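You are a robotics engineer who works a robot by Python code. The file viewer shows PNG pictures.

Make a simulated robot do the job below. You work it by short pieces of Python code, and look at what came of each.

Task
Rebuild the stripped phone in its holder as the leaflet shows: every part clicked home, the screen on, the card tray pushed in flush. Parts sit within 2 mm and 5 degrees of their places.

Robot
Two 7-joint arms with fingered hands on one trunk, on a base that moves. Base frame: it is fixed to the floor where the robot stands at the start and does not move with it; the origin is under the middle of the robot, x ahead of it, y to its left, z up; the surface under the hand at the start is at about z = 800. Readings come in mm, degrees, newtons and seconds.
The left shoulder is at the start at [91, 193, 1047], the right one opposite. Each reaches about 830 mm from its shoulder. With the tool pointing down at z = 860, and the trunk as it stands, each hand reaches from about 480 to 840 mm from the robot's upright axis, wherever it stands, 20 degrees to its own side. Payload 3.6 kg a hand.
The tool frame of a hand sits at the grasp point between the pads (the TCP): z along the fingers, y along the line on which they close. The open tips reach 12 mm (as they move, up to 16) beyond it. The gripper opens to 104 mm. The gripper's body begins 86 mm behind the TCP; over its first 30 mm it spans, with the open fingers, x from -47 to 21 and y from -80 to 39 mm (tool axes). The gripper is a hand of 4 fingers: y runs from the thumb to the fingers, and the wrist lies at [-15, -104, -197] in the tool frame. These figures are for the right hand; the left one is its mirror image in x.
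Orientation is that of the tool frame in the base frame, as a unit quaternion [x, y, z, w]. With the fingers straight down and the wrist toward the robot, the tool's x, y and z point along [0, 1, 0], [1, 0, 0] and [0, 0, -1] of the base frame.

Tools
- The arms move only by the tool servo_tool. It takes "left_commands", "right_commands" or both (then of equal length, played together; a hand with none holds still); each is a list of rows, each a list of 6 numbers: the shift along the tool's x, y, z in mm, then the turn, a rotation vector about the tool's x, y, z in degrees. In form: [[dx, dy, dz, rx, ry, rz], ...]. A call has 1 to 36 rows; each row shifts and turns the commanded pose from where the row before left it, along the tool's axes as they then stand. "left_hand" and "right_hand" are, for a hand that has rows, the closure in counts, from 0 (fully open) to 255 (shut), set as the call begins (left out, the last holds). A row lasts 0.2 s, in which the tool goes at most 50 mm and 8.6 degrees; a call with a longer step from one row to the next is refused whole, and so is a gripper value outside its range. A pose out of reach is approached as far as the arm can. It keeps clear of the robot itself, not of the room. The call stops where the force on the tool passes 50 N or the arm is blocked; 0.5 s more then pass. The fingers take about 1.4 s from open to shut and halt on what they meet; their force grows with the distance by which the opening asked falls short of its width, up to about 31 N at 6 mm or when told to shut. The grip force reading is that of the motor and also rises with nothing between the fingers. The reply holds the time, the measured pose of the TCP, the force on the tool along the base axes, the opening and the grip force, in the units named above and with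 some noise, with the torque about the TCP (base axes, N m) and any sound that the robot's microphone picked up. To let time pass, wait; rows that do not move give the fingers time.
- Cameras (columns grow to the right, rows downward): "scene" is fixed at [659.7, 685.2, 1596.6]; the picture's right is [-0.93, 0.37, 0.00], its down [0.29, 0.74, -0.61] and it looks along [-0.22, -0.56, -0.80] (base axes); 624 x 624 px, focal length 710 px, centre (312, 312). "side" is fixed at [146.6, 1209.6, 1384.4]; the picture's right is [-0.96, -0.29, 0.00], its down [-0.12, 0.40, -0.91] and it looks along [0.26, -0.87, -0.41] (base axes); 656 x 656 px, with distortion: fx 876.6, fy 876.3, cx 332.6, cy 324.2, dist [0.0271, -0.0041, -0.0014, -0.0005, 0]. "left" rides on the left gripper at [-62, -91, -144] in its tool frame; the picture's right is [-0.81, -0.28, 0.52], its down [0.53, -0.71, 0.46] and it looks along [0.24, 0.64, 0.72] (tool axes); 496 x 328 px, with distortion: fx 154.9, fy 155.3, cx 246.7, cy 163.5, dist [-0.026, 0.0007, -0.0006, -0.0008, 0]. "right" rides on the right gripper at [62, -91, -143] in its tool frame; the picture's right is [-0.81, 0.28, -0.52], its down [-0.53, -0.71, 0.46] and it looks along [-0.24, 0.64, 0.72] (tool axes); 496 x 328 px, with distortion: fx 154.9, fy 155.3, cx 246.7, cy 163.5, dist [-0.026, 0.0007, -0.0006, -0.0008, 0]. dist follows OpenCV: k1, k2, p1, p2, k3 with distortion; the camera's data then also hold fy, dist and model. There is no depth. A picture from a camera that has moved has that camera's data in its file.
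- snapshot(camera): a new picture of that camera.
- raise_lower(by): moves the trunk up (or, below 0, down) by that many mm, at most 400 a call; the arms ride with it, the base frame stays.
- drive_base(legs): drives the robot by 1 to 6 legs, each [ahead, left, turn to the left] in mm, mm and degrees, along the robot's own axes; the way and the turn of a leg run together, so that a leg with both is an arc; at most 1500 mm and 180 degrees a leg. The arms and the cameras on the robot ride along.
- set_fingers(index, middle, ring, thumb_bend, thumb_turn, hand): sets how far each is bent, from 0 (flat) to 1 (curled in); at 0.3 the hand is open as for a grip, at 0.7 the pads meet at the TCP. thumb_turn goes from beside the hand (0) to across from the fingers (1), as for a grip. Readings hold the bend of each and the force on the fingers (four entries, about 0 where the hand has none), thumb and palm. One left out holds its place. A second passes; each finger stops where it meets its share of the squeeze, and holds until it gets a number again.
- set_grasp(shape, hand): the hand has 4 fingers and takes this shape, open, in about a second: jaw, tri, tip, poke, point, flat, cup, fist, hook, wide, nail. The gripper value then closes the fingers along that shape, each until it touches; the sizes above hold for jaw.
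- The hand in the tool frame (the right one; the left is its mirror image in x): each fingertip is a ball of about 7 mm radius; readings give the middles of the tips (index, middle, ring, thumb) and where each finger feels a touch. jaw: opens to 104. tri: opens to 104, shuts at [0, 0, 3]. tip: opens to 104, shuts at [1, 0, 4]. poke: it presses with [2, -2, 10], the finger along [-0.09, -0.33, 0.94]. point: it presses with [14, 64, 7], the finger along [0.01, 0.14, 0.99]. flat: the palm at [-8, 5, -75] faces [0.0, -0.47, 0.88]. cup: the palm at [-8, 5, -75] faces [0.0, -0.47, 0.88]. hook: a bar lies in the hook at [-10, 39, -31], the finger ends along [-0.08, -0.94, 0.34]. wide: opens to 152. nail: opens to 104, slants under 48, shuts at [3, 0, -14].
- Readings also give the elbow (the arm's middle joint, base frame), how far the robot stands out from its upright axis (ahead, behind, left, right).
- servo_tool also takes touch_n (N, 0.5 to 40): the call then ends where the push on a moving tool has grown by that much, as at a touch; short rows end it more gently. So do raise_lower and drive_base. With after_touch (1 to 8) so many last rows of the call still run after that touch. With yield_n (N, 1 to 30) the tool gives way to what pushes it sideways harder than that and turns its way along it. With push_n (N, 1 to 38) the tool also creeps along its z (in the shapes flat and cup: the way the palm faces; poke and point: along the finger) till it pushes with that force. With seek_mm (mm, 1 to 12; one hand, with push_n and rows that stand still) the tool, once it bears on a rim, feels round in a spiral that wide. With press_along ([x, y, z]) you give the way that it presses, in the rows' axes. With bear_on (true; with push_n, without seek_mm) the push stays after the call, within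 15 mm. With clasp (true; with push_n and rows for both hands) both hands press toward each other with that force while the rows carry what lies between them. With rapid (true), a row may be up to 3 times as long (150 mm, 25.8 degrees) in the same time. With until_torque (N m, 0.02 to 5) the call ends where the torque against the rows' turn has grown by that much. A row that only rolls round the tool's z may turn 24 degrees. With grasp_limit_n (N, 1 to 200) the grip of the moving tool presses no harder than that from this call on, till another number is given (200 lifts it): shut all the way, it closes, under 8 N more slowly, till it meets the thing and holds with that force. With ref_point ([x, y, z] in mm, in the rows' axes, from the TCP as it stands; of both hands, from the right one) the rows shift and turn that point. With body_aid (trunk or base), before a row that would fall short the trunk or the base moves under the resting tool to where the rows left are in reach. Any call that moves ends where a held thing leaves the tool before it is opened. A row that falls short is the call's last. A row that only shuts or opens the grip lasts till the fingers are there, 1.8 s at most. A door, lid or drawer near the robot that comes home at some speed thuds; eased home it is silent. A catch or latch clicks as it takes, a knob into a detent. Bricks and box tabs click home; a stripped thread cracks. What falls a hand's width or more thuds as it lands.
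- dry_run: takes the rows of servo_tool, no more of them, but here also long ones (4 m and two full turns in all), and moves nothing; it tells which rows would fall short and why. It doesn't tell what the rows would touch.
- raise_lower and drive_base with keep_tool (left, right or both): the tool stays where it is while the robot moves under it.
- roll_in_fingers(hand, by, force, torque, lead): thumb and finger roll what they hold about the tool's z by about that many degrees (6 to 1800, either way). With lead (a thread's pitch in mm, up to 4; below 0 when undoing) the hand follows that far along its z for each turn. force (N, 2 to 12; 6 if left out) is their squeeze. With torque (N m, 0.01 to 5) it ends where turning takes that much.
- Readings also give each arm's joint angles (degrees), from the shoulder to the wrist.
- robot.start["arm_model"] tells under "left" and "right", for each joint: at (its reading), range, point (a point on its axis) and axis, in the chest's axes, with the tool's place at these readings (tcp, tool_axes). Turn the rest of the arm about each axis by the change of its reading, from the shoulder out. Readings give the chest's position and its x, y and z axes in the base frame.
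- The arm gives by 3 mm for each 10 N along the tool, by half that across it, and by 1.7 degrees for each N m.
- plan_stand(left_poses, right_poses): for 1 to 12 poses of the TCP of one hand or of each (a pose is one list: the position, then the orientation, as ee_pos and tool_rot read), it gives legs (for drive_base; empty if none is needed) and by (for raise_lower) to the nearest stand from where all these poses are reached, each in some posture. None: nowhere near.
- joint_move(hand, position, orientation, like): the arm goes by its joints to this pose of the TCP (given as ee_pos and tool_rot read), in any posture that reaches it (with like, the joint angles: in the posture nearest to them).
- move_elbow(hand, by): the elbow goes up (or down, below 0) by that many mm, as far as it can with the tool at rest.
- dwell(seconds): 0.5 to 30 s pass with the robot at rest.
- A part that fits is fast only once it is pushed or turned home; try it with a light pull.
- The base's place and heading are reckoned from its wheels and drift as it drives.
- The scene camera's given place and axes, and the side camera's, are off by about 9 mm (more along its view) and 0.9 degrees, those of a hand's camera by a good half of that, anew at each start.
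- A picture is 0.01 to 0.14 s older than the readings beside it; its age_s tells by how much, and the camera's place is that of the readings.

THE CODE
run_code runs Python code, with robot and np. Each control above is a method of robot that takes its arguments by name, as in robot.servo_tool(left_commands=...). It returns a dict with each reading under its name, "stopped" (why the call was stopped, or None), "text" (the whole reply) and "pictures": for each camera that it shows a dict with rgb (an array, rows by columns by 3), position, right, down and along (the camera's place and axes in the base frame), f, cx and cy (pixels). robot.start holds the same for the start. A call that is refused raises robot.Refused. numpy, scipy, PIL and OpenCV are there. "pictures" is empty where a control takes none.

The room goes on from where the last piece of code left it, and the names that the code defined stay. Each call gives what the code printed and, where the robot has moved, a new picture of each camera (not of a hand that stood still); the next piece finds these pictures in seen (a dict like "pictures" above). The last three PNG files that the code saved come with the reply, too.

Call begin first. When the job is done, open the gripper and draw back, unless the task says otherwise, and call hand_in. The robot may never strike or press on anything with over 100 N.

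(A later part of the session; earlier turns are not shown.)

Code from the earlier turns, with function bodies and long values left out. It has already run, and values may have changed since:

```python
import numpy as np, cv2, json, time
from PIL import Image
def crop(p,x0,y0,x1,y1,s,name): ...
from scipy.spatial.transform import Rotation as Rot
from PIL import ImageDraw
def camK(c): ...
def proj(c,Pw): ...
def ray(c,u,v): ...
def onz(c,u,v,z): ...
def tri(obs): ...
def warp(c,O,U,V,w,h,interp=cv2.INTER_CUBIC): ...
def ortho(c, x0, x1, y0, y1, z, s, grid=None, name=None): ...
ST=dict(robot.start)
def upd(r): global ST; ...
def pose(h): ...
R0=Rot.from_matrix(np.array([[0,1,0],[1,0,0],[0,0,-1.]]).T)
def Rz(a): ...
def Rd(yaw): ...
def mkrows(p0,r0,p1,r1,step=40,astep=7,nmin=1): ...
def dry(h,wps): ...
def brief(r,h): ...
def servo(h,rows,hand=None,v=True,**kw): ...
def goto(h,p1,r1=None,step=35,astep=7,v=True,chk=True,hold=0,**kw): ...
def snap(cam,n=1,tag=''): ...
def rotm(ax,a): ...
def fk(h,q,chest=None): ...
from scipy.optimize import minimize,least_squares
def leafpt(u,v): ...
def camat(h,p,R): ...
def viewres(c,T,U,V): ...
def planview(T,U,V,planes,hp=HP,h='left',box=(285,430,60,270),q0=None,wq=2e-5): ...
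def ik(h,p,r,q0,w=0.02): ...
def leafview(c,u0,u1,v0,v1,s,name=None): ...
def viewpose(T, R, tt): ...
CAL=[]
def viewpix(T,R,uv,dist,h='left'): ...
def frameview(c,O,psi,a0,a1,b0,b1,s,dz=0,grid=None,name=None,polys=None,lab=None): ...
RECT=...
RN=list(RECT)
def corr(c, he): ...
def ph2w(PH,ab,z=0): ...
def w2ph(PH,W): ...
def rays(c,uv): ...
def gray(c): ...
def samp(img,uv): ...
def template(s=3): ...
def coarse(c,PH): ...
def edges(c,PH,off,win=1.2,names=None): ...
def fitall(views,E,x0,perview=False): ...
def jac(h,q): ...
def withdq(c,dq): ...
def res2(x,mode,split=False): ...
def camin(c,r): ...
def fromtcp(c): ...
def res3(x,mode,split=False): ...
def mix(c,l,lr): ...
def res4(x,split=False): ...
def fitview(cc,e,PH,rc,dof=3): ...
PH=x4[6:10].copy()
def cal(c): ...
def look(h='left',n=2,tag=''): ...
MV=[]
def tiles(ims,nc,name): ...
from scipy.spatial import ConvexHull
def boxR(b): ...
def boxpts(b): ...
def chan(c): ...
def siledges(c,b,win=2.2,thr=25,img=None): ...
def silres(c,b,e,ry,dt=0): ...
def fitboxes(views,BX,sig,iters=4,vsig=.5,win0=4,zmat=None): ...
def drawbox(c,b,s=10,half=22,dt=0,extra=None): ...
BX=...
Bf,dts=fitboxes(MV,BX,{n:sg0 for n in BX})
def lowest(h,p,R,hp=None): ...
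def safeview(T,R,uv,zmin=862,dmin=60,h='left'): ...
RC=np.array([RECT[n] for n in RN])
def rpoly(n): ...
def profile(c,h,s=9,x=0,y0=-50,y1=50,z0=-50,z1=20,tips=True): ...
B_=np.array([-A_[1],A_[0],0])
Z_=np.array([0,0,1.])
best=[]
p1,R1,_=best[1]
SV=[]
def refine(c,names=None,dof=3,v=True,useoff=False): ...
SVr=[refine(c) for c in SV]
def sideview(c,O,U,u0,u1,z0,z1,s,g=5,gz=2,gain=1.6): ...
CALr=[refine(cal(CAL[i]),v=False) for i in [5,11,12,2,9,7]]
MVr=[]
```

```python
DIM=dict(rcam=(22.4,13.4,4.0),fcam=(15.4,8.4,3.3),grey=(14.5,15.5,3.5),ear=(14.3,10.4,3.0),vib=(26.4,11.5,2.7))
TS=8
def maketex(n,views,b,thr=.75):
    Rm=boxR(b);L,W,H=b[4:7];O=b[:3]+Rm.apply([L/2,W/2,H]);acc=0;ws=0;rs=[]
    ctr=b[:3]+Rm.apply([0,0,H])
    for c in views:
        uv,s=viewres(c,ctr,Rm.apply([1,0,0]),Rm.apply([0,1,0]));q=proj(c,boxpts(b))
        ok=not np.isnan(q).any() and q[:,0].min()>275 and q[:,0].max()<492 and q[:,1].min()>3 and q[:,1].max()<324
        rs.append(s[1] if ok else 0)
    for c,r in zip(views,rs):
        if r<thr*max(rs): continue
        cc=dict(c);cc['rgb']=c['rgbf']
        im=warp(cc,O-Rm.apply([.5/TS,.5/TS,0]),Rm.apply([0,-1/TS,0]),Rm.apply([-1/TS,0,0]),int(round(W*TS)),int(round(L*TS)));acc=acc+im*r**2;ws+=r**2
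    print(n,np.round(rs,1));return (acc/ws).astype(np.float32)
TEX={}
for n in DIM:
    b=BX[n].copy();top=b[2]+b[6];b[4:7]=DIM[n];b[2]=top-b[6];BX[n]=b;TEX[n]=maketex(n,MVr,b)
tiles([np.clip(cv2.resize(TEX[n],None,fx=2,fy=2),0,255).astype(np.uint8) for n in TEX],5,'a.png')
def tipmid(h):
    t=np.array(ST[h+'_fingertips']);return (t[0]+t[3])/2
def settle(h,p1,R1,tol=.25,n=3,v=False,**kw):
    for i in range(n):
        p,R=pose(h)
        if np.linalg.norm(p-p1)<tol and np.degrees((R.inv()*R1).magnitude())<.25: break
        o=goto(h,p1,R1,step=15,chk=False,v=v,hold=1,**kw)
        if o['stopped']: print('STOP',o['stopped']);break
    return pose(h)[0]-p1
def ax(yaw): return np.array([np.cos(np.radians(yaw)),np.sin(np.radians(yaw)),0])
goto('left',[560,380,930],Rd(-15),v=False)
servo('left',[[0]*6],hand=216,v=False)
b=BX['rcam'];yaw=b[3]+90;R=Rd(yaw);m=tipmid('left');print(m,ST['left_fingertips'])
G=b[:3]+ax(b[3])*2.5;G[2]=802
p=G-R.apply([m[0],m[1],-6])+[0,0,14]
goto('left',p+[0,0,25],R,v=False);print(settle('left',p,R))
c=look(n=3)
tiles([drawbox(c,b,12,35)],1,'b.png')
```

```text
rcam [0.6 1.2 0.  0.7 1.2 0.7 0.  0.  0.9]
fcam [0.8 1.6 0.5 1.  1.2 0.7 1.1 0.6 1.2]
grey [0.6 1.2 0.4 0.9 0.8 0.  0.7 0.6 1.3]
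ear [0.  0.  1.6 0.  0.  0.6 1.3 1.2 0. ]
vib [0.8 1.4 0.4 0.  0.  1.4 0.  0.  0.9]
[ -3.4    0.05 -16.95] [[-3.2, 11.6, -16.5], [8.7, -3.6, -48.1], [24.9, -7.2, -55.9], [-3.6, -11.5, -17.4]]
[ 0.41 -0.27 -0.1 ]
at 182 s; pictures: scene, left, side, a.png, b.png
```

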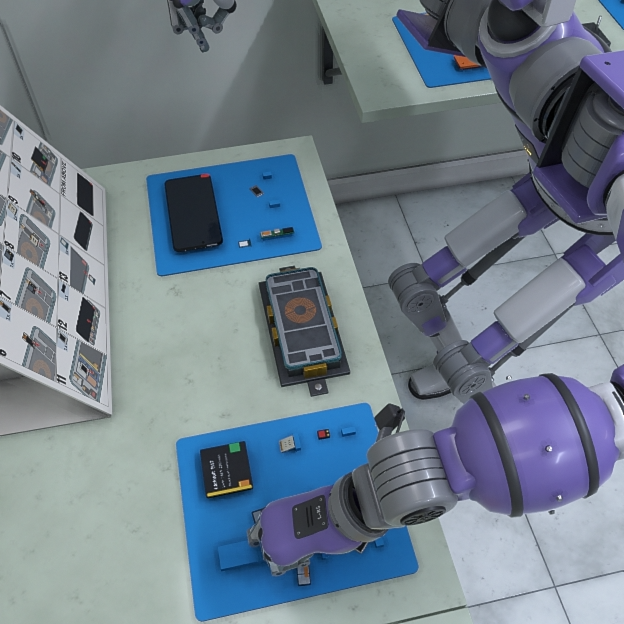

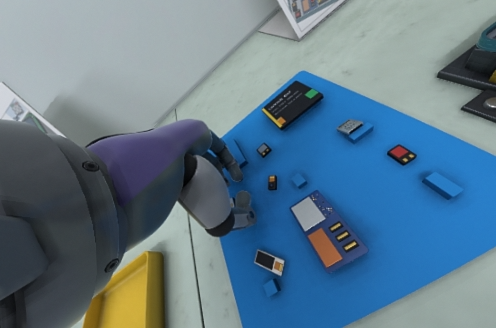

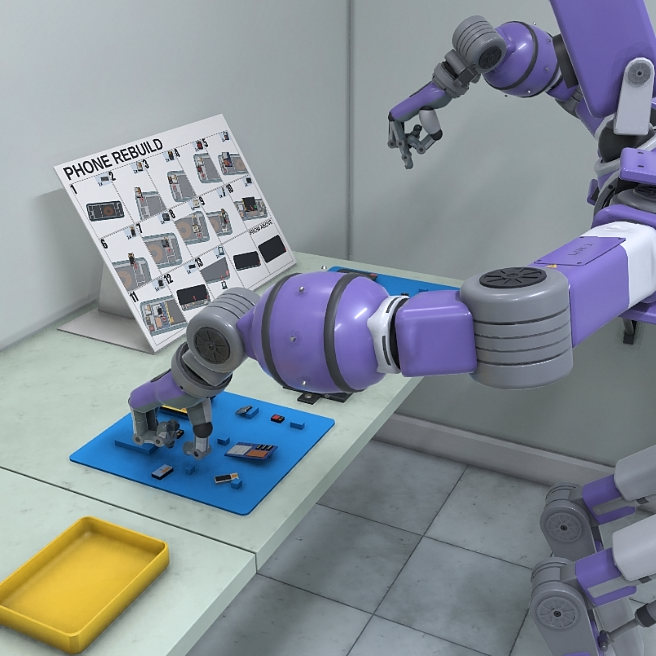

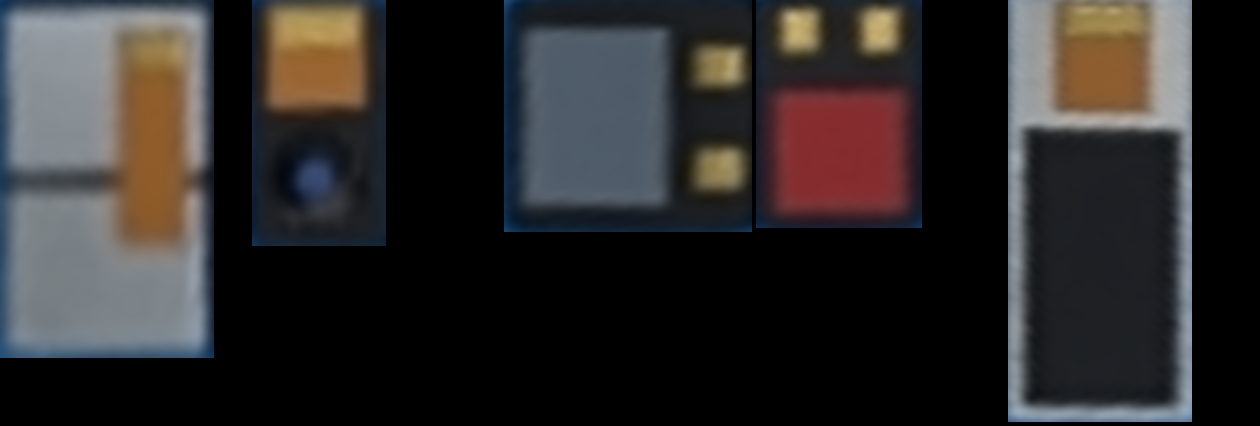

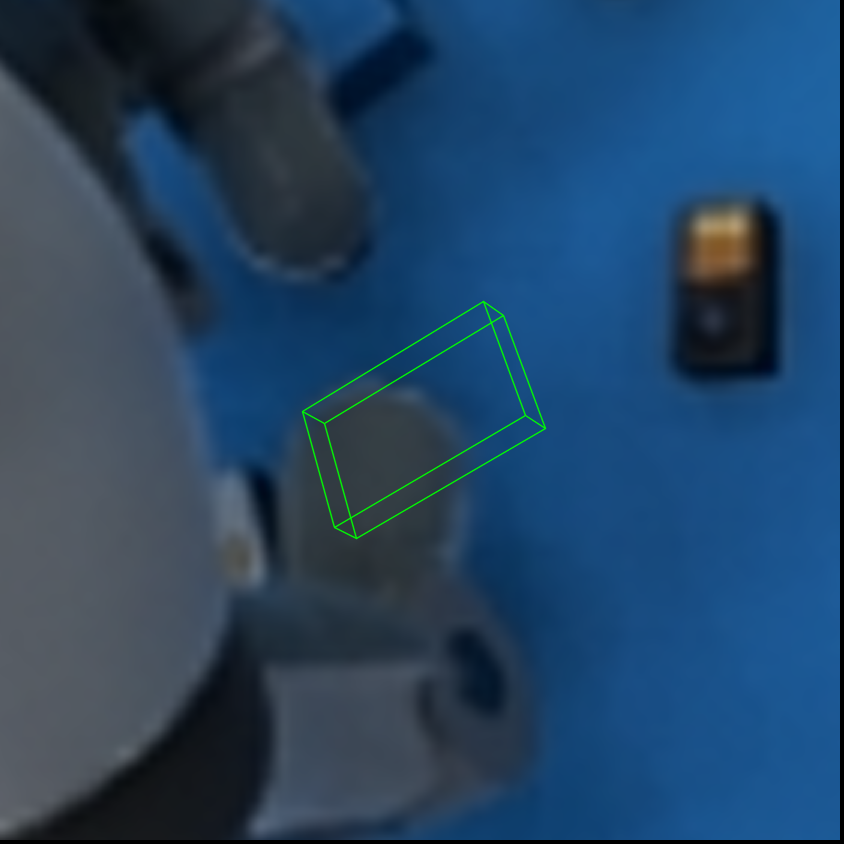

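```python
print(ST['text']);print(p,G)
HIST=[]
def servo(h,rows,hand=None,v=True,**kw):
    a={h+'_commands':rows}
    if hand is not None: a[h+'_hand']=int(hand)
    r=upd(robot.servo_tool(**a,**kw));HIST.append((h,rows,hand,kw,{k:x for k,x in r.items() if k!='pictures'}))
    if v or r['stopped'] or 'sound' in r['text']: print(brief(r,h))
    return r
s=snap('side',3);u=np.int32(proj(s,p));crop(s,u[0]-70,u[1]-60,u[0]+70,u[1]+60,8,'a.png')
goto('left',pose('left')[0]+[0,0,30],step=8)
goto('left',[590,480,860],Rd(-15),step=20,hold=2)
c=look(n=3);ortho(c,530,640,370,490,806,8,10,'b.png');
```

```text
time: 181.5
left_ee_pos: [583.3, 427.4, 809.9]
left_tool_rot: [0.795, 0.607, -0.001, 0.0]
left_wrist_force: [-0.3, 0.2, -0.2]
left_wrist_torque: [0.0, 0.0, -0.02]
left_width: 16.3
left_grasp_force: 0.0
left_shape: nail
left_bend: [0.73, 0.93, 0.95, 0.5, 1.0]
left_finger forces: [0.1, 0.1, 0.1, 0.0, 0.0, 0.0]
left_fingertips: [[-2.8, 15.0, -14.0], [9.4, -3.7, -48.7], [24.9, -6.5, -55.1], [-3.3, -16.0, -14.8]]
left_joint angles: [131.6, 74.1, -106.4, 83.8, 98.4, -43.4, -8.8]
left_elbow: [199.3, 484.1, 1055.5]
right_ee_pos: [468.9, -260.6, 1000.2]
right_tool_rot: [0.705, 0.709, -0.001, 0.002]
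right_wrist_force: [-0.2, -0.5, 0.3]
right_wrist_torque: [0.01, 0.01, 0.04]
right_width: 0.1
right_grasp_force: 0.1
right_shape: poke
right_bend: [0.71, 0.93, 0.95, 1.0, 1.0]
right_finger forces: [0.0, 0.1, 0.1, 0.1, 0.0, 0.0]
right_fingertips: [[3.1, -0.5, 2.9], [-8.6, -4.1, -47.5], [-25.4, -7.1, -55.2], [5.5, -3.2, -40.8]]
right_joint angles: [147.8, 74.5, -84.0, 127.0, 82.1, -86.0, 52.1]
right_elbow: [192.2, -485.7, 1096.4]
left joints allow a turn about the tool's z of: [60.0, -160.0]
trunk travel left (down, up): [-279.0, 257.0]
robot x, y, heading: [2.1, 0.8, 0.0]
stands out: [640.0, 288.0, 559.0, 552.0]
chest position: [74.7, 1.1, 1062.1]
chest axes: [[0.8168, 0.0, -0.5769], [0.0, 1.0, 0.0], [0.5769, 0.0, 0.8168]]
[582.89 427.67 810.  ] [582.03 424.37 802.  ]
t=182.7 stop=None pos=[583.6 426.4 839.8] F=[0.7, 1.0, -0.1] w=16.3 gf=0.1 | left joints allow a turn about the tool's z of: [60.0, -160.0]
t=183.9 stop=None pos=[589.3 479.7 858.9] F=[0.2, -0.3, -0.1] w=16.3 gf=0.1 | left_mean force: [0.21, -0.12, 0.28] | right_mean force: [0.03, -0.5, -0.14] | left joints allow a turn about the tool's z of: [40.0, -150.0]
at 184 s; pictures: scene, left, side, a.png, b.png
```

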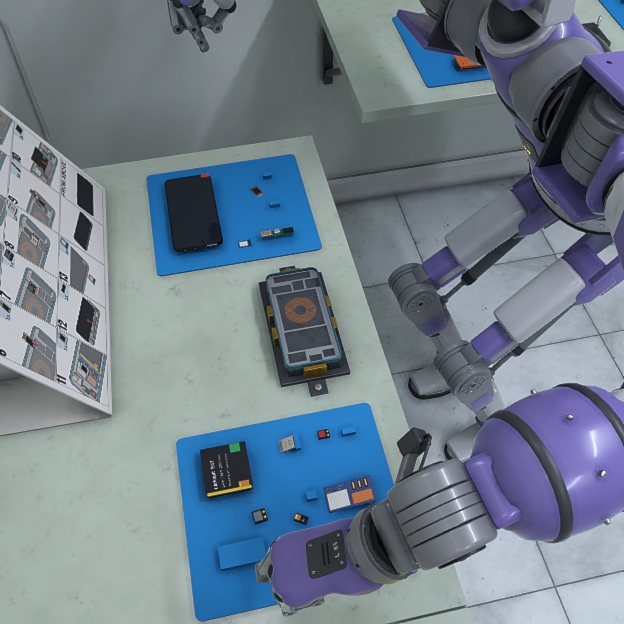

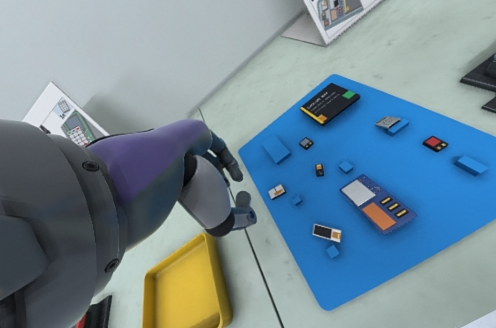

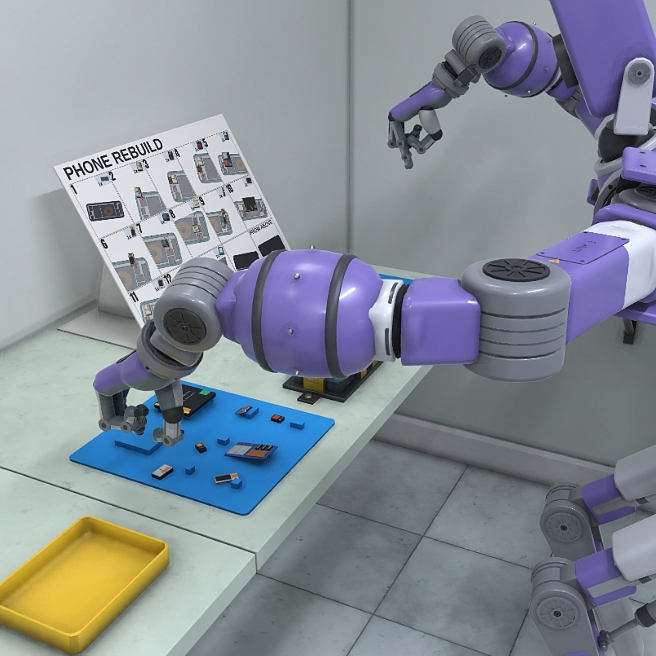

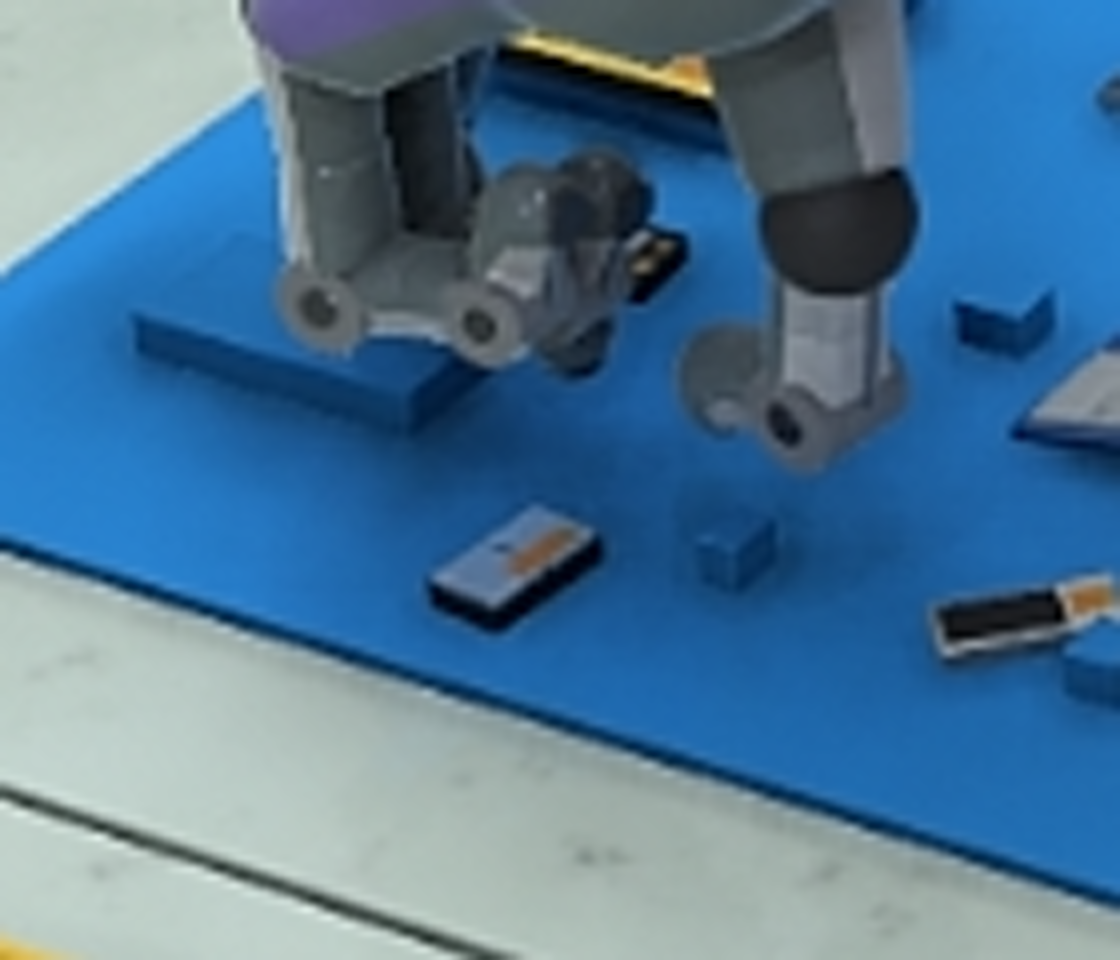

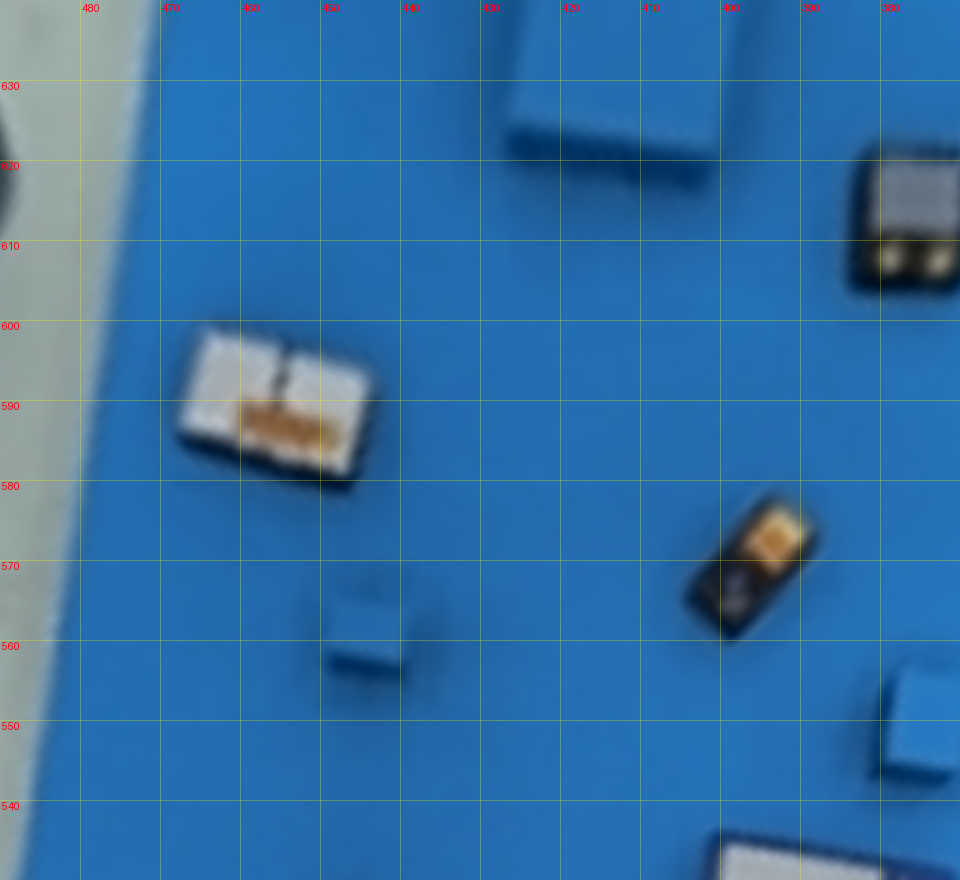

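```python
SIDEC=dict(rcam=(15,15,18),fcam=(15,15,18),grey=(15,15,18),ear=(15,15,18),vib=(110,115,120))
PSF={'left':.62,'right':1.15,'scene':.6,'side':.6}
FACES=[(0,2,3,1),(4,6,7,5),(0,4,5,1),(2,6,7,3)]
def render(c,n,b,x0,y0,w,h,ss=5):
    uv=(proj(c,boxpts(b))-[x0,y0]+.5)*ss-.5
    T=TEX[n];H_,W_=T.shape[:2]
    Hm=cv2.getPerspectiveTransform(np.float32([[-.5,-.5],[W_-.5,-.5],[W_-.5,H_-.5],[-.5,H_-.5]]),np.float32(uv[[7,5,1,3]]))
    top=cv2.warpPerspective(T,Hm,(w*ss,h*ss),flags=cv2.INTER_LINEAR,borderMode=cv2.BORDER_REPLICATE)
    yy,xx=np.mgrid[:h*ss,:w*ss]
    def poly(P_):
        a=np.ones((h*ss,w*ss),np.float32);ctr=P_.mean(0)
        for p,q in zip(P_,np.roll(P_,-1,0)):
            nv=np.array([q[1]-p[1],p[0]-q[0]]);nv/=np.linalg.norm(nv)+1e-9
            if nv@(ctr-p)<0: nv=-nv
            a=np.minimum(a,np.clip((xx-p[0])*nv[0]+(yy-p[1])*nv[1]+.5,0,1))
        return a.astype(np.float32)
    at=poly(uv[[7,5,1,3]]);al=np.maximum(poly(uv[ConvexHull(uv).vertices]),at)
    im=top*at[...,None]+np.float32(SIDEC[n])*(al-at)[...,None]
    sg=np.sqrt(max(PSF[c['cam']]**2-.12,.05))*ss
    o=cv2.GaussianBlur(np.dstack([im,al]),(0,0),sg)[ss//2::ss,ss//2::ss]
    return o[...,:3],o[...,3]
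def handmask(c,hands,x0,y0,w,h,pad=1.0):
    m=np.ones((h,w),bool);yy,xx=np.mgrid[y0:y0+h,x0:x0+w];K,d,R,t=camK(c);D=rays(c,np.stack([xx.ravel(),yy.ravel()],1))@R;D/=np.linalg.norm(D,axis=1)[:,None]
    for ctr,r in hands:
        v=ctr-t;m&=(np.linalg.norm(np.cross(D,v),axis=1)>r+pad).reshape(h,w)
    return m
def spheres(h):
    p,R=pose(h);t=np.array(ST[h+'_fingertips']);o=[];sh=ST[h+'_shape']
    di,dt_=([0,.95,-.25],[0,-.93,-.35]) if sh=='nail' and ST[h+'_width']<48 else ([0,.5,-.87],[0,-.45,-.89])
    for k in range(0,28,4): o.append((p+R.apply(t[0]+np.array(di)*k),7.3));o.append((p+R.apply(t[3]+np.array(dt_)*k),8.3))
    return o
def locate(n,b,views,free=(0,1,3),bg=None,masks=None,prior=None,search=0,show=None,v=True):
    b=np.array(b,float);free=list(free);sc=np.array([1,1,1,3,1,1,1,4,4.])[free];W=[]
    for i,c in enumerate(views):
        uv=proj(c,boxpts(b));pad=5+int(search*1.5);x0,y0=np.maximum(np.int32(uv.min(0))-pad,0);x1,y1=np.minimum(np.int32(uv.max(0))+pad+1,c['rgb'].shape[1::-1]);w,h=x1-x0,y1-y0
        I=(c['rgbf'] if 'rgbf' in c else c['rgb'].astype(np.float32))[y0:y1,x0:x1]
        m=handmask(c,masks[i],x0,y0,w,h) if masks and masks[i] else np.ones((h,w),bool)
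        W.append((c,x0,y0,w,h,I,m))
    def one(bb,Wi,wt=None):
        c,x0,y0,w,h,I,m=Wi;im,al=render(c,n,bb,x0,y0,w,h)
        if wt is None: wt=m*(((al>.04)*1.) if bg else np.clip((al-.75)/.2,0,1))
        if bg:
            ring=m&(al<.1)&(al>.002);B=np.median(I[ring],0) if ring.any() else np.array([30,100,160.])
            X=np.stack([im,np.broadcast_to(al[...,None],im.shape),(1-al)[...,None]*B],-1)
        else:
            im=im/np.maximum(al,.3)[...,None];X=np.stack([im,np.ones_like(im)],-1)
        Xw=(X*wt[...,None,None]).reshape(-1,X.shape[-1]);yw=(I*wt[...,None]).ravel()
        lam=np.diag([3e3,3.,3e4][:X.shape[-1]]);k0=np.array([1,0,1.])[:X.shape[-1]]
        k=np.linalg.solve(Xw.T@Xw+lam,Xw.T@yw+lam@k0)
        return (Xw@k-yw)/10,wt,X@k
    if search:
        bs=[]
        for dx in np.arange(-search,search+.1,1.):
            for dy in np.arange(-search,search+.1,1.):
                bb=b.copy();bb[:2]+=[dx,dy];s=0
                for Wi in W: r,wt,_=one(bb,Wi);s+=np.sum(np.sqrt(1+r*r)-1)/max(wt.sum(),1)+(0 if wt.sum()>8 else 99)
                bs.append((s,dx,dy))
        b[:2]+=min(bs)[1:]
    b0=b.copy()
    for it in range(3):
        wts=[one(b,Wi)[1] for Wi in W]
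        def res(y):
            bb=b.copy();bb[free]+=(y-1)*sc
            r=[one(bb,Wi,wt)[0] for Wi,wt in zip(W,wts)]
            if prior is not None: r.append((bb-b0)[free]/np.array(prior)*2)
            return np.concatenate(r)
        o=least_squares(res,np.ones(len(free)),diff_step=.03,loss='soft_l1',f_scale=1,max_nfev=8);b[free]+=(o.x-1)*sc
    rms=[round(float(10*np.sqrt((one(b,Wi)[0]**2).sum()/3/max((one(b,Wi)[1]**2).sum(),1))),1) for Wi in W]
    if v: print(n,'->',b[:4],b[7:],'rms',rms)
    if show:
        ims=[]
        for Wi in W:
            r,wt,pr=one(b,Wi);s=max(2,int(400/max(Wi[3],Wi[4])))
            ims+=[drawbox(Wi[0],b,max(2,int(200/(max(Wi[3],Wi[4])/2+4))),int(max(Wi[3],Wi[4])/2+4)),np.clip(cv2.resize((pr*(.35+.65*(wt[...,None]>0))).astype(np.float32),None,fx=s,fy=s,interpolation=cv2.INTER_CUBIC),0,255).astype(np.uint8)]
        tiles(ims,4 if len(ims)>2 else 2,show)
    return b
b=BX['rcam'].copy();b[:2]=[589.5,455.5]
t=time.time();b=locate('rcam',b,[c],bg=True,search=2,show='a.png');print(time.time()-t);BX['rcam']=b
for n in ['fcam','grey','ear','vib']: print(BX[n][:4]);locate(n,BX[n],[c],bg=True)
```

```text
rcam -> [ 590.02  455.6   801.68 -105.6 ] [0. 0.] rms [13.6]
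1.0618312358856201
[569.42 396.21 802.01 -42.25]
fcam -> [569.92 395.58 802.01 -41.57] [0. 0.] rms [10.6]
[613.02 375.74 802.33 -92.69]
grey -> [613.58 375.29 802.33 -93.08] [0. 0.] rms [9.1]
[505.25 305.53 801.88 169.19]
ear -> [505.46 304.81 801.88 169.65] [0. 0.] rms [11.8]
[ 513.86  445.98  802.2  -144.47]
vib -> [ 514.06  445.31  802.2  -144.73] [0. 0.] rms [12.5]
at 184 s; pictures: a.png
```

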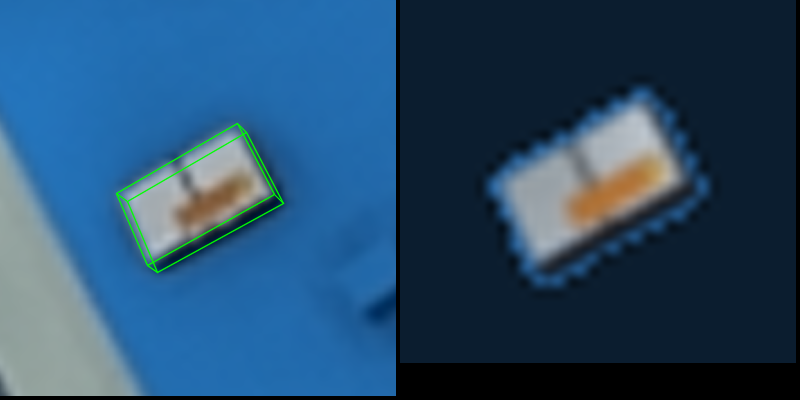

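```python
def hover(h,n,yaw,off=0,hgt=14,zs=802,nz=-6,offy=0):
    b=BX[n];R=Rd(yaw);m=tipmid(h)
    G=b[:3]+R.apply([off,offy,0]);G[2]=zs
    p=G-R.apply([m[0],m[1],nz])+[0,0,hgt]
    if pose(h)[0][2]>p[2]+22 or np.linalg.norm(pose(h)[0][:2]-p[:2])>6: goto(h,p+[0,0,22],R,step=25,v=False,hold=1)
    goto(h,p,R,step=8,v=False,hold=1);e=settle(h,p,R,tol=.5,n=2);print('hover',ST[h+'_ee_pos'],e,ST[h+'_fingertips'][0],ST[h+'_fingertips'][3])
    return p,R
BX['rcam'][:2]=[589.8,456]
p,R=hover('left','rcam',-15.5,hgt=10)
c=look(n=3);b=locate('rcam',BX['rcam'],[c],bg=True,masks=[spheres('left')],search=2,show='a.png')
for x in HIST[-4:]: print(x[4]['left_ee_pos'],x[4]['left_wrist_force'])
```

```text
hover [591.4, 458.7, 805.7] [ 0.3  -0.11 -0.3 ] [-2.8, 15.0, -14.0] [-3.3, -16.0, -14.8]
rcam -> [ 589.07  455.84  801.68 -106.1 ] [0. 0.] rms [13.7]
[589.3, 479.7, 858.9] [0.2, -0.3, -0.1]
[591.8, 460.1, 828.4] [0.4, -0.1, -0.4]
[590.0, 458.7, 807.4] [0.0, 0.5, -0.2]
[591.4, 458.7, 805.7] [-0.6, 0.5, 0.4]
at 187 s; pictures: scene, left, side, a.png
```

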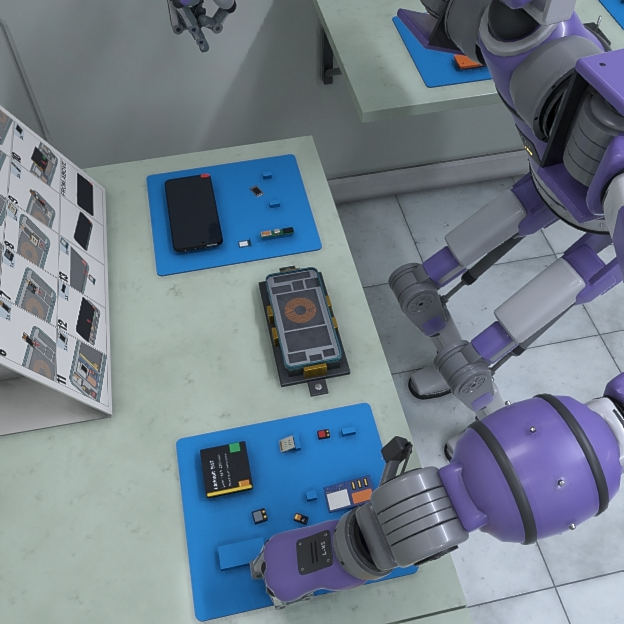

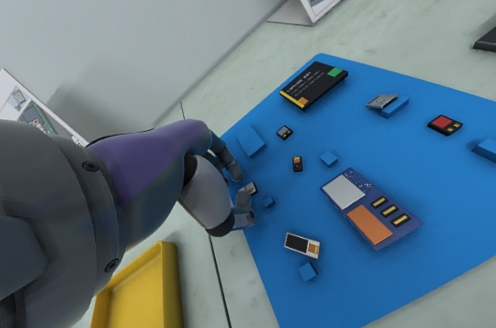

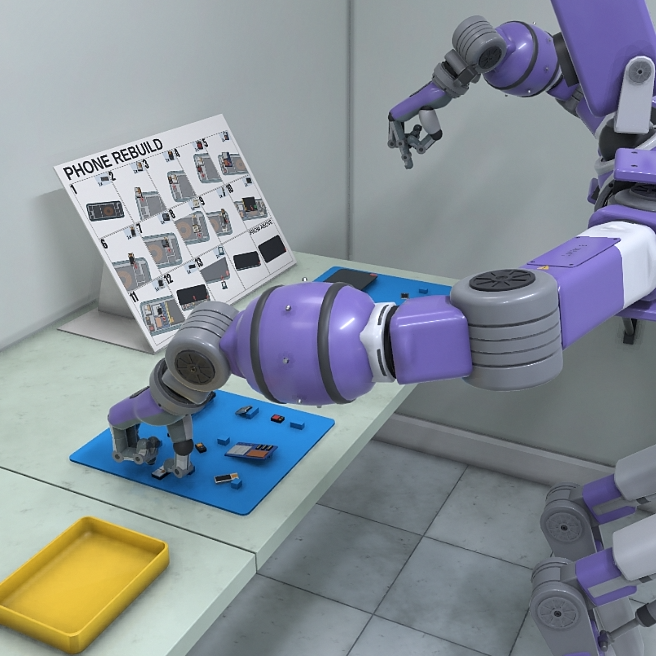

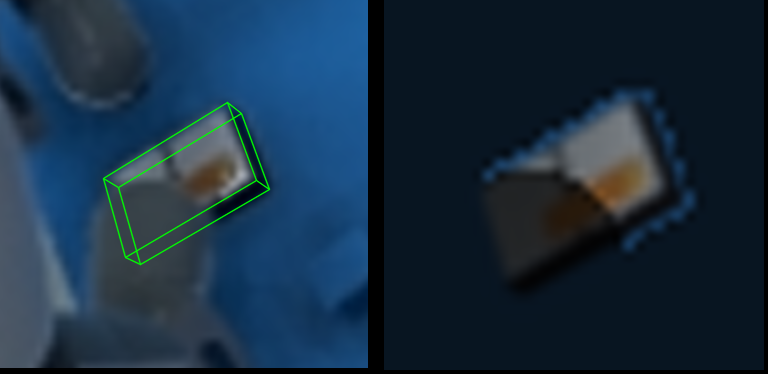

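```python
BX['rcam']=b
Z6=[0.]*6
def tips(h): t=np.array(ST[h+'_fingertips']);return f"idx {t[0]} th {t[3]} ff {ST[h+'_finger forces']}"
servo('left',[[0,0,3,0,0,0]]*2)
r=servo('left',[Z6]*6,push_n=3);print(tips('left'))
c=look(n=2);locate('rcam',BX['rcam'],[c],bg=True,masks=[spheres('left')])
r=servo('left',[Z6]*8,hand=255,push_n=3,grasp_limit_n=5);print(r['text'])
c=look(n=3);b=locate('rcam',BX['rcam'],[c],bg=True,masks=[spheres('left')],search=2,show='a.png')
```

```text
t=187.5 stop=None pos=[592.5 457.8 798.9] F=[-0.3, -0.4, -0.5] w=16.3 gf=0.1 | left joints allow a turn about the tool's z of: [50.0, -150.0]
t=188.9 stop=None pos=[593.5 458.8 795.4] F=[0.5, -1.4, 2.8] w=16.7 gf=0.1 | left_mean force: [0.07, 0.05, 1.2] | left_touch: [[-5.3, 17.5, -7.1], None, None, None] | right_mean force: [-0.08, -0.01, 0.01] | left joints allow a turn about the tool's z of: [50.0, -150.0]
idx [ -2.8  15.  -14. ] th [ -3.3 -16.  -14.8] ff [2.5, 0.0, 0.0, 0.0, 0.0, 0.1]
rcam -> [ 590.86  456.02  801.68 -105.37] [0. 0.] rms [10.7]
t=191.4 stop=None pos=[592.6 457.  796.9] F=[0.6, -0.4, 3.2] w=9.9 gf=5.5 | left_mean force: [1.29, -0.59, 3.01] | left_touch: [[-1.8, 9.7, -8.3], None, None, [-0.6, -7.7, -11.0]] | right_mean force: [0.21, 0.07, 0.01] | left joints allow a turn about the tool's z of: [50.0, -150.0]
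time: 191.4
left_ee_pos: [592.6, 457.0, 796.9]
left_tool_rot: [0.797, 0.604, -0.001, 0.001]
left_wrist_force: [0.6, -0.4, 3.2]
left_mean force: [1.29, -0.59, 3.01]
left_wrist_torque: [0.01, -0.02, -0.04]
left_width: 9.9
left_grasp_force: 5.5
left_shape: nail
left_bend: [0.74, 1.0, 1.0, 0.5, 1.0]
left_finger forces: [6.2, 0.0, 0.1, 0.0, 4.0, 0.0]
left_fingertips: [[-3.0, 11.9, -13.5], [8.4, -2.6, -57.8], [24.8, -4.8, -64.2], [-2.4, -13.4, -14.6]]
left_touch: [[-1.8, 9.7, -8.3], -, -, [-0.6, -7.7, -11.0]]
left_joint angles: [125.5, 71.9, -102.2, 73.8, 106.1, -43.2, -20.5]
left_elbow: [213.3, 479.7, 1048.0]
right_ee_pos: [468.5, -261.0, 1000.4]
right_tool_rot: [0.705, 0.709, -0.001, 0.002]
right_wrist_force: [-0.2, 0.5, -0.5]
right_mean force: [0.21, 0.07, 0.01]
right_wrist_torque: [0.02, -0.01, 0.03]
right_width: 0.1
right_grasp_force: 0.0
right_shape: poke
right_bend: [0.71, 0.93, 0.95, 1.0, 1.0]
right_finger forces: [0.0, 0.1, 0.1, 0.0, 0.0, 0.0]
right_fingertips: [[3.1, -0.5, 2.9], [-8.6, -4.1, -47.5], [-25.4, -7.1, -55.2], [5.5, -3.2, -40.8]]
right_joint angles: [147.5, 74.6, -84.1, 127.1, 81.9, -85.7, 52.2]
right_elbow: [191.3, -485.5, 1100.0]
left joints allow a turn about the tool's z of: [50.0, -150.0]
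trunk travel left (down, up): [-279.0, 257.0]
robot x, y, heading: [2.1, 0.8, 0.0]
stands out: [647.0, 287.0, 576.0, 553.0]
chest position: [73.8, 0.1, 1065.0]
chest axes: [[0.818, 0.0002, -0.5752], [0.0, 1.0, 0.0004], [0.5752, -0.0003, 0.818]]
rcam -> [ 591.58  454.56  801.68 -105.07] [0. 0.] rms [10.8]
at 191 s; pictures: scene, left, side, a.png
```

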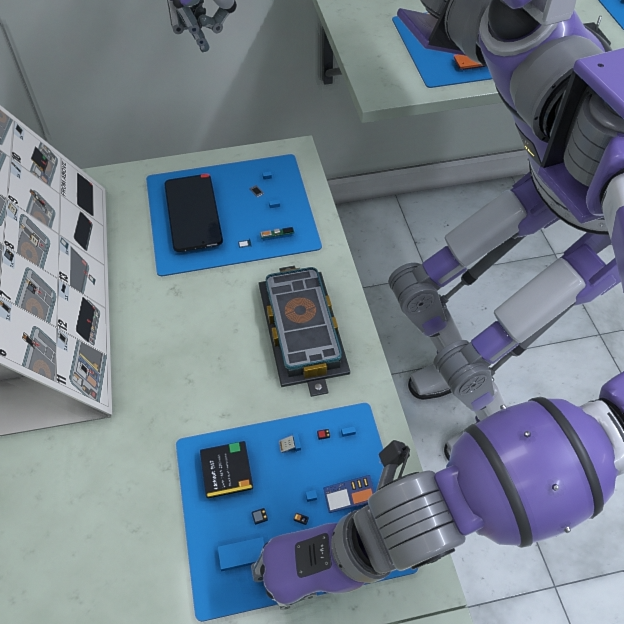

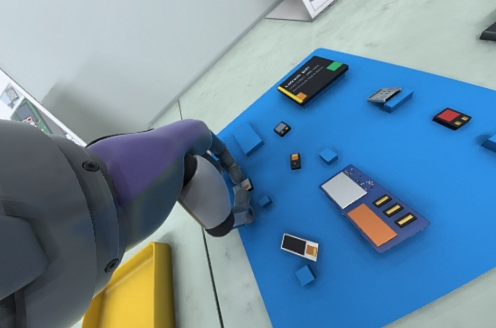

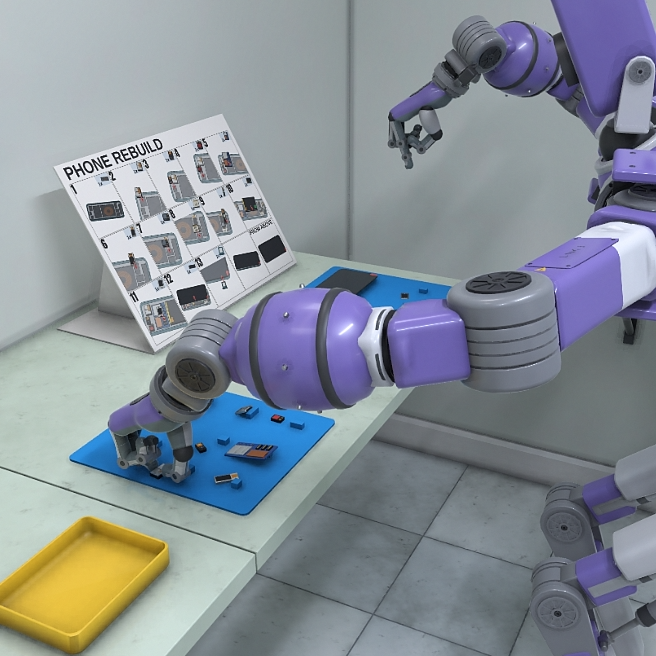

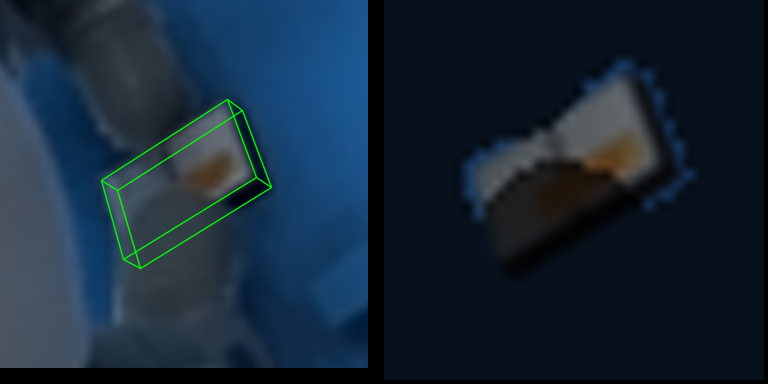

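```python
def rel(b,c):
    # part pose in the camera's frame
    K,d,R,t=camK(c);return R@(b[:3]-t),Rot.from_matrix(R)*boxR(b),b[4:7]
def unrel(r,c):
    K,d,R,t=camK(c);e=(Rot.from_matrix(R.T)*r[1]).as_euler('ZYX',degrees=True);return np.r_[R.T@r[0]+t,e[0],r[2],e[1],e[2]]
INH=rel(b,c)
servo('left',[[0,0,-4,0,0,0],[0,0,-8,0,0,0],[0,0,-8,0,0,0],[0,0,-8,0,0,0],Z6]);print(tips('left'))
c=look(n=3);b0=unrel(INH,c);print(b0);b=locate('rcam',b0,[c],bg=True,masks=[spheres('left')],search=1,show='a.png')
s=snap('side',3);u=np.int32(proj(s,pose('left')[0]));crop(s,u[0]-50,u[1]-50,u[0]+50,u[1]+30,10,'b.png')
```

```text
t=192.7 stop=None pos=[592.7 459.9 822.5] F=[0.0, -1.0, -0.1] w=9.1 gf=5.5 | left_touch: [[-0.8, 5.7, -8.5], None, None, [-2.2, -7.9, -10.2]] | left joints allow a turn about the tool's z of: [50.0, -150.0]
idx [ -3.1  11.8 -13.9] th [ -2.4 -13.4 -14.6] ff [3.8, 0.0, 0.0, 0.0, 3.7, 0.1]
[ 590.91  457.45  827.42 -105.05   22.4    13.4     4.      0.05   -0.07]
rcam -> [ 589.74  456.9   827.42 -101.55] [ 0.05 -0.07] rms [17.8]
at 193 s; pictures: scene, left, side, a.png, b.png
```

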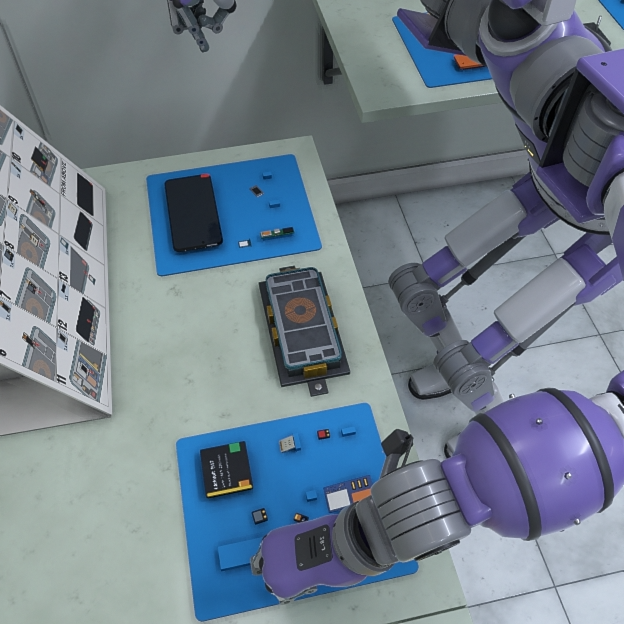

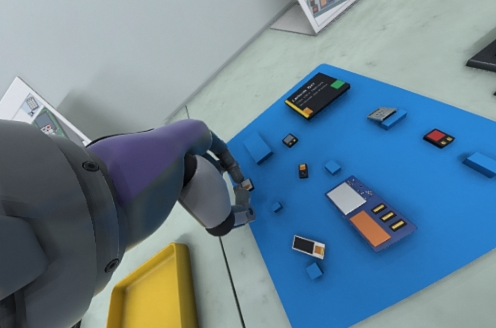

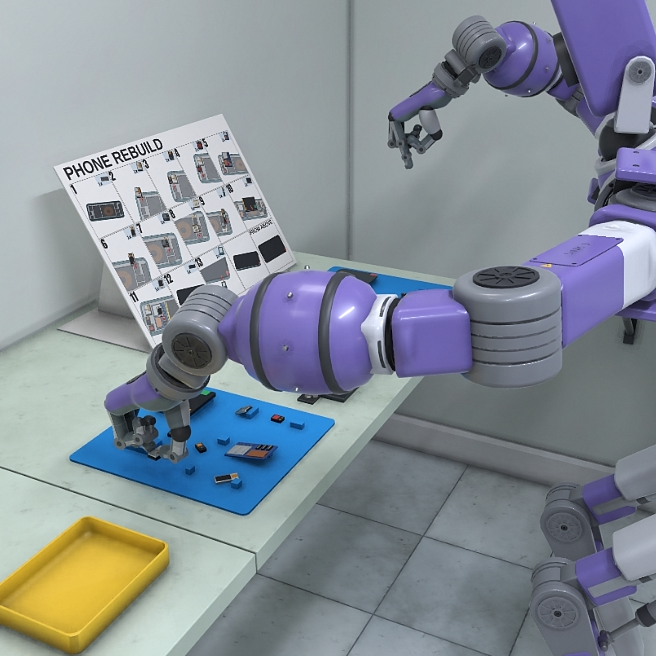

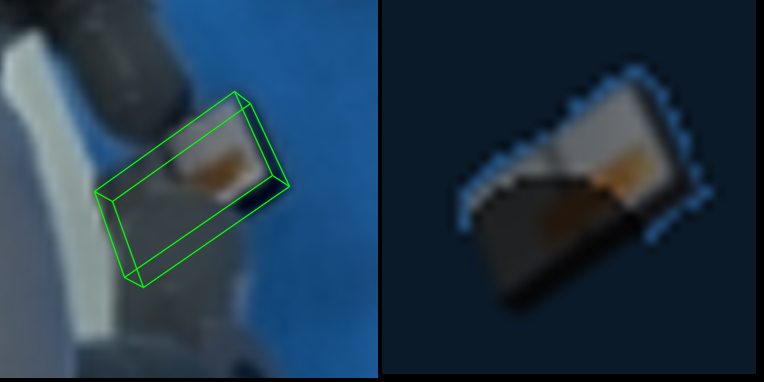

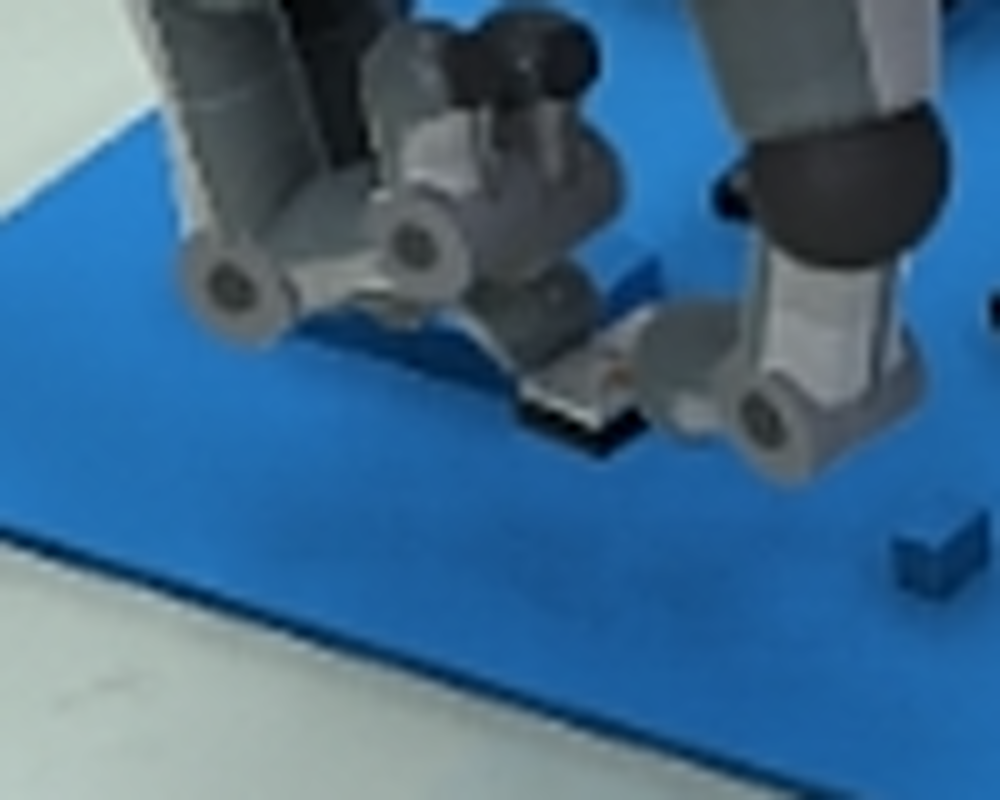

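```python
INH=rel(b,c)
def pocket(n):
    r=RECT[n];return ph2w(PH,[(r[0]+r[1])/2,(r[2]+r[3])/2])
def toolfor(h,c,bcur,tgt,tyaw):
    # tool pose that brings the held part from bcur (as seen now) to tgt (bottom centre) and yaw
    p,R=pose(h);D=Rz((tyaw-bcur[3]+180)%360-180)
    return np.array(tgt)+D.apply(p-bcur[:3]),D*R
bb=b.copy();bb[3]=-104.5
p1,R1=toolfor('left',c,bb,pocket('rcam')+[0,0,30],PH[3]);print(p1,(R1*R0.inv()).as_euler('ZYX',degrees=True))
print(dry('left',[(np.array([570,400,880.]),Rd(0)),(np.array([540,300,880.]),Rd(45)),(p1,R1),(p1-[0,0,30],R1)])['text'])
goto('left',pose('left')[0]+[0,0,40],v=False)
goto('left',[540,300,880],Rd(45),v=False,step=25,astep=6)
goto('left',p1,R1,step=25,astep=6,hold=2);print(tips('left'),ST['left_joint angles'],ST['left_elbow'])
c=look(n=3);tiles([frameview(c,PH[:3],PH[3],-50,50,-76,110,7,polys=[rpoly(n) for n in RN])],1,'a.png')
```

```text
[495.2  202.69 850.76] [79.8   0.07 -0.09]
every row is in reach
left fingertips at the last pose, as now bent (base frame): [[499.0, 213.0, 833.0], [485.0, 200.0, 877.0], [469.0, 201.0, 884.0], [495.0, 188.0, 835.0]]
t=197.9 stop=None pos=[497.9 201.6 848.9] F=[0.2, 0.2, -0.5] w=9.3 gf=4.8 | left_mean force: [-0.42, -0.51, -0.29] | left_touch: [[-1.0, 5.5, -7.9], None, None, [-1.5, -7.6, -8.4]] | right_mean force: [-0.13, -0.17, 0.32] | left joints allow a turn about the tool's z of: [300.0, -30.0]
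idx [ -3.1  11.8 -13.9] th [ -2.2 -13.3 -15.2] ff [4.1, 0.0, 0.0, 0.0, 4.3, 0.1] [142.9, 37.0, -111.5, 112.2, 81.5, -107.5, 150.9] [349.4, 357.6, 1116.7]
at 198 s; pictures: scene, left, side, a.png
```

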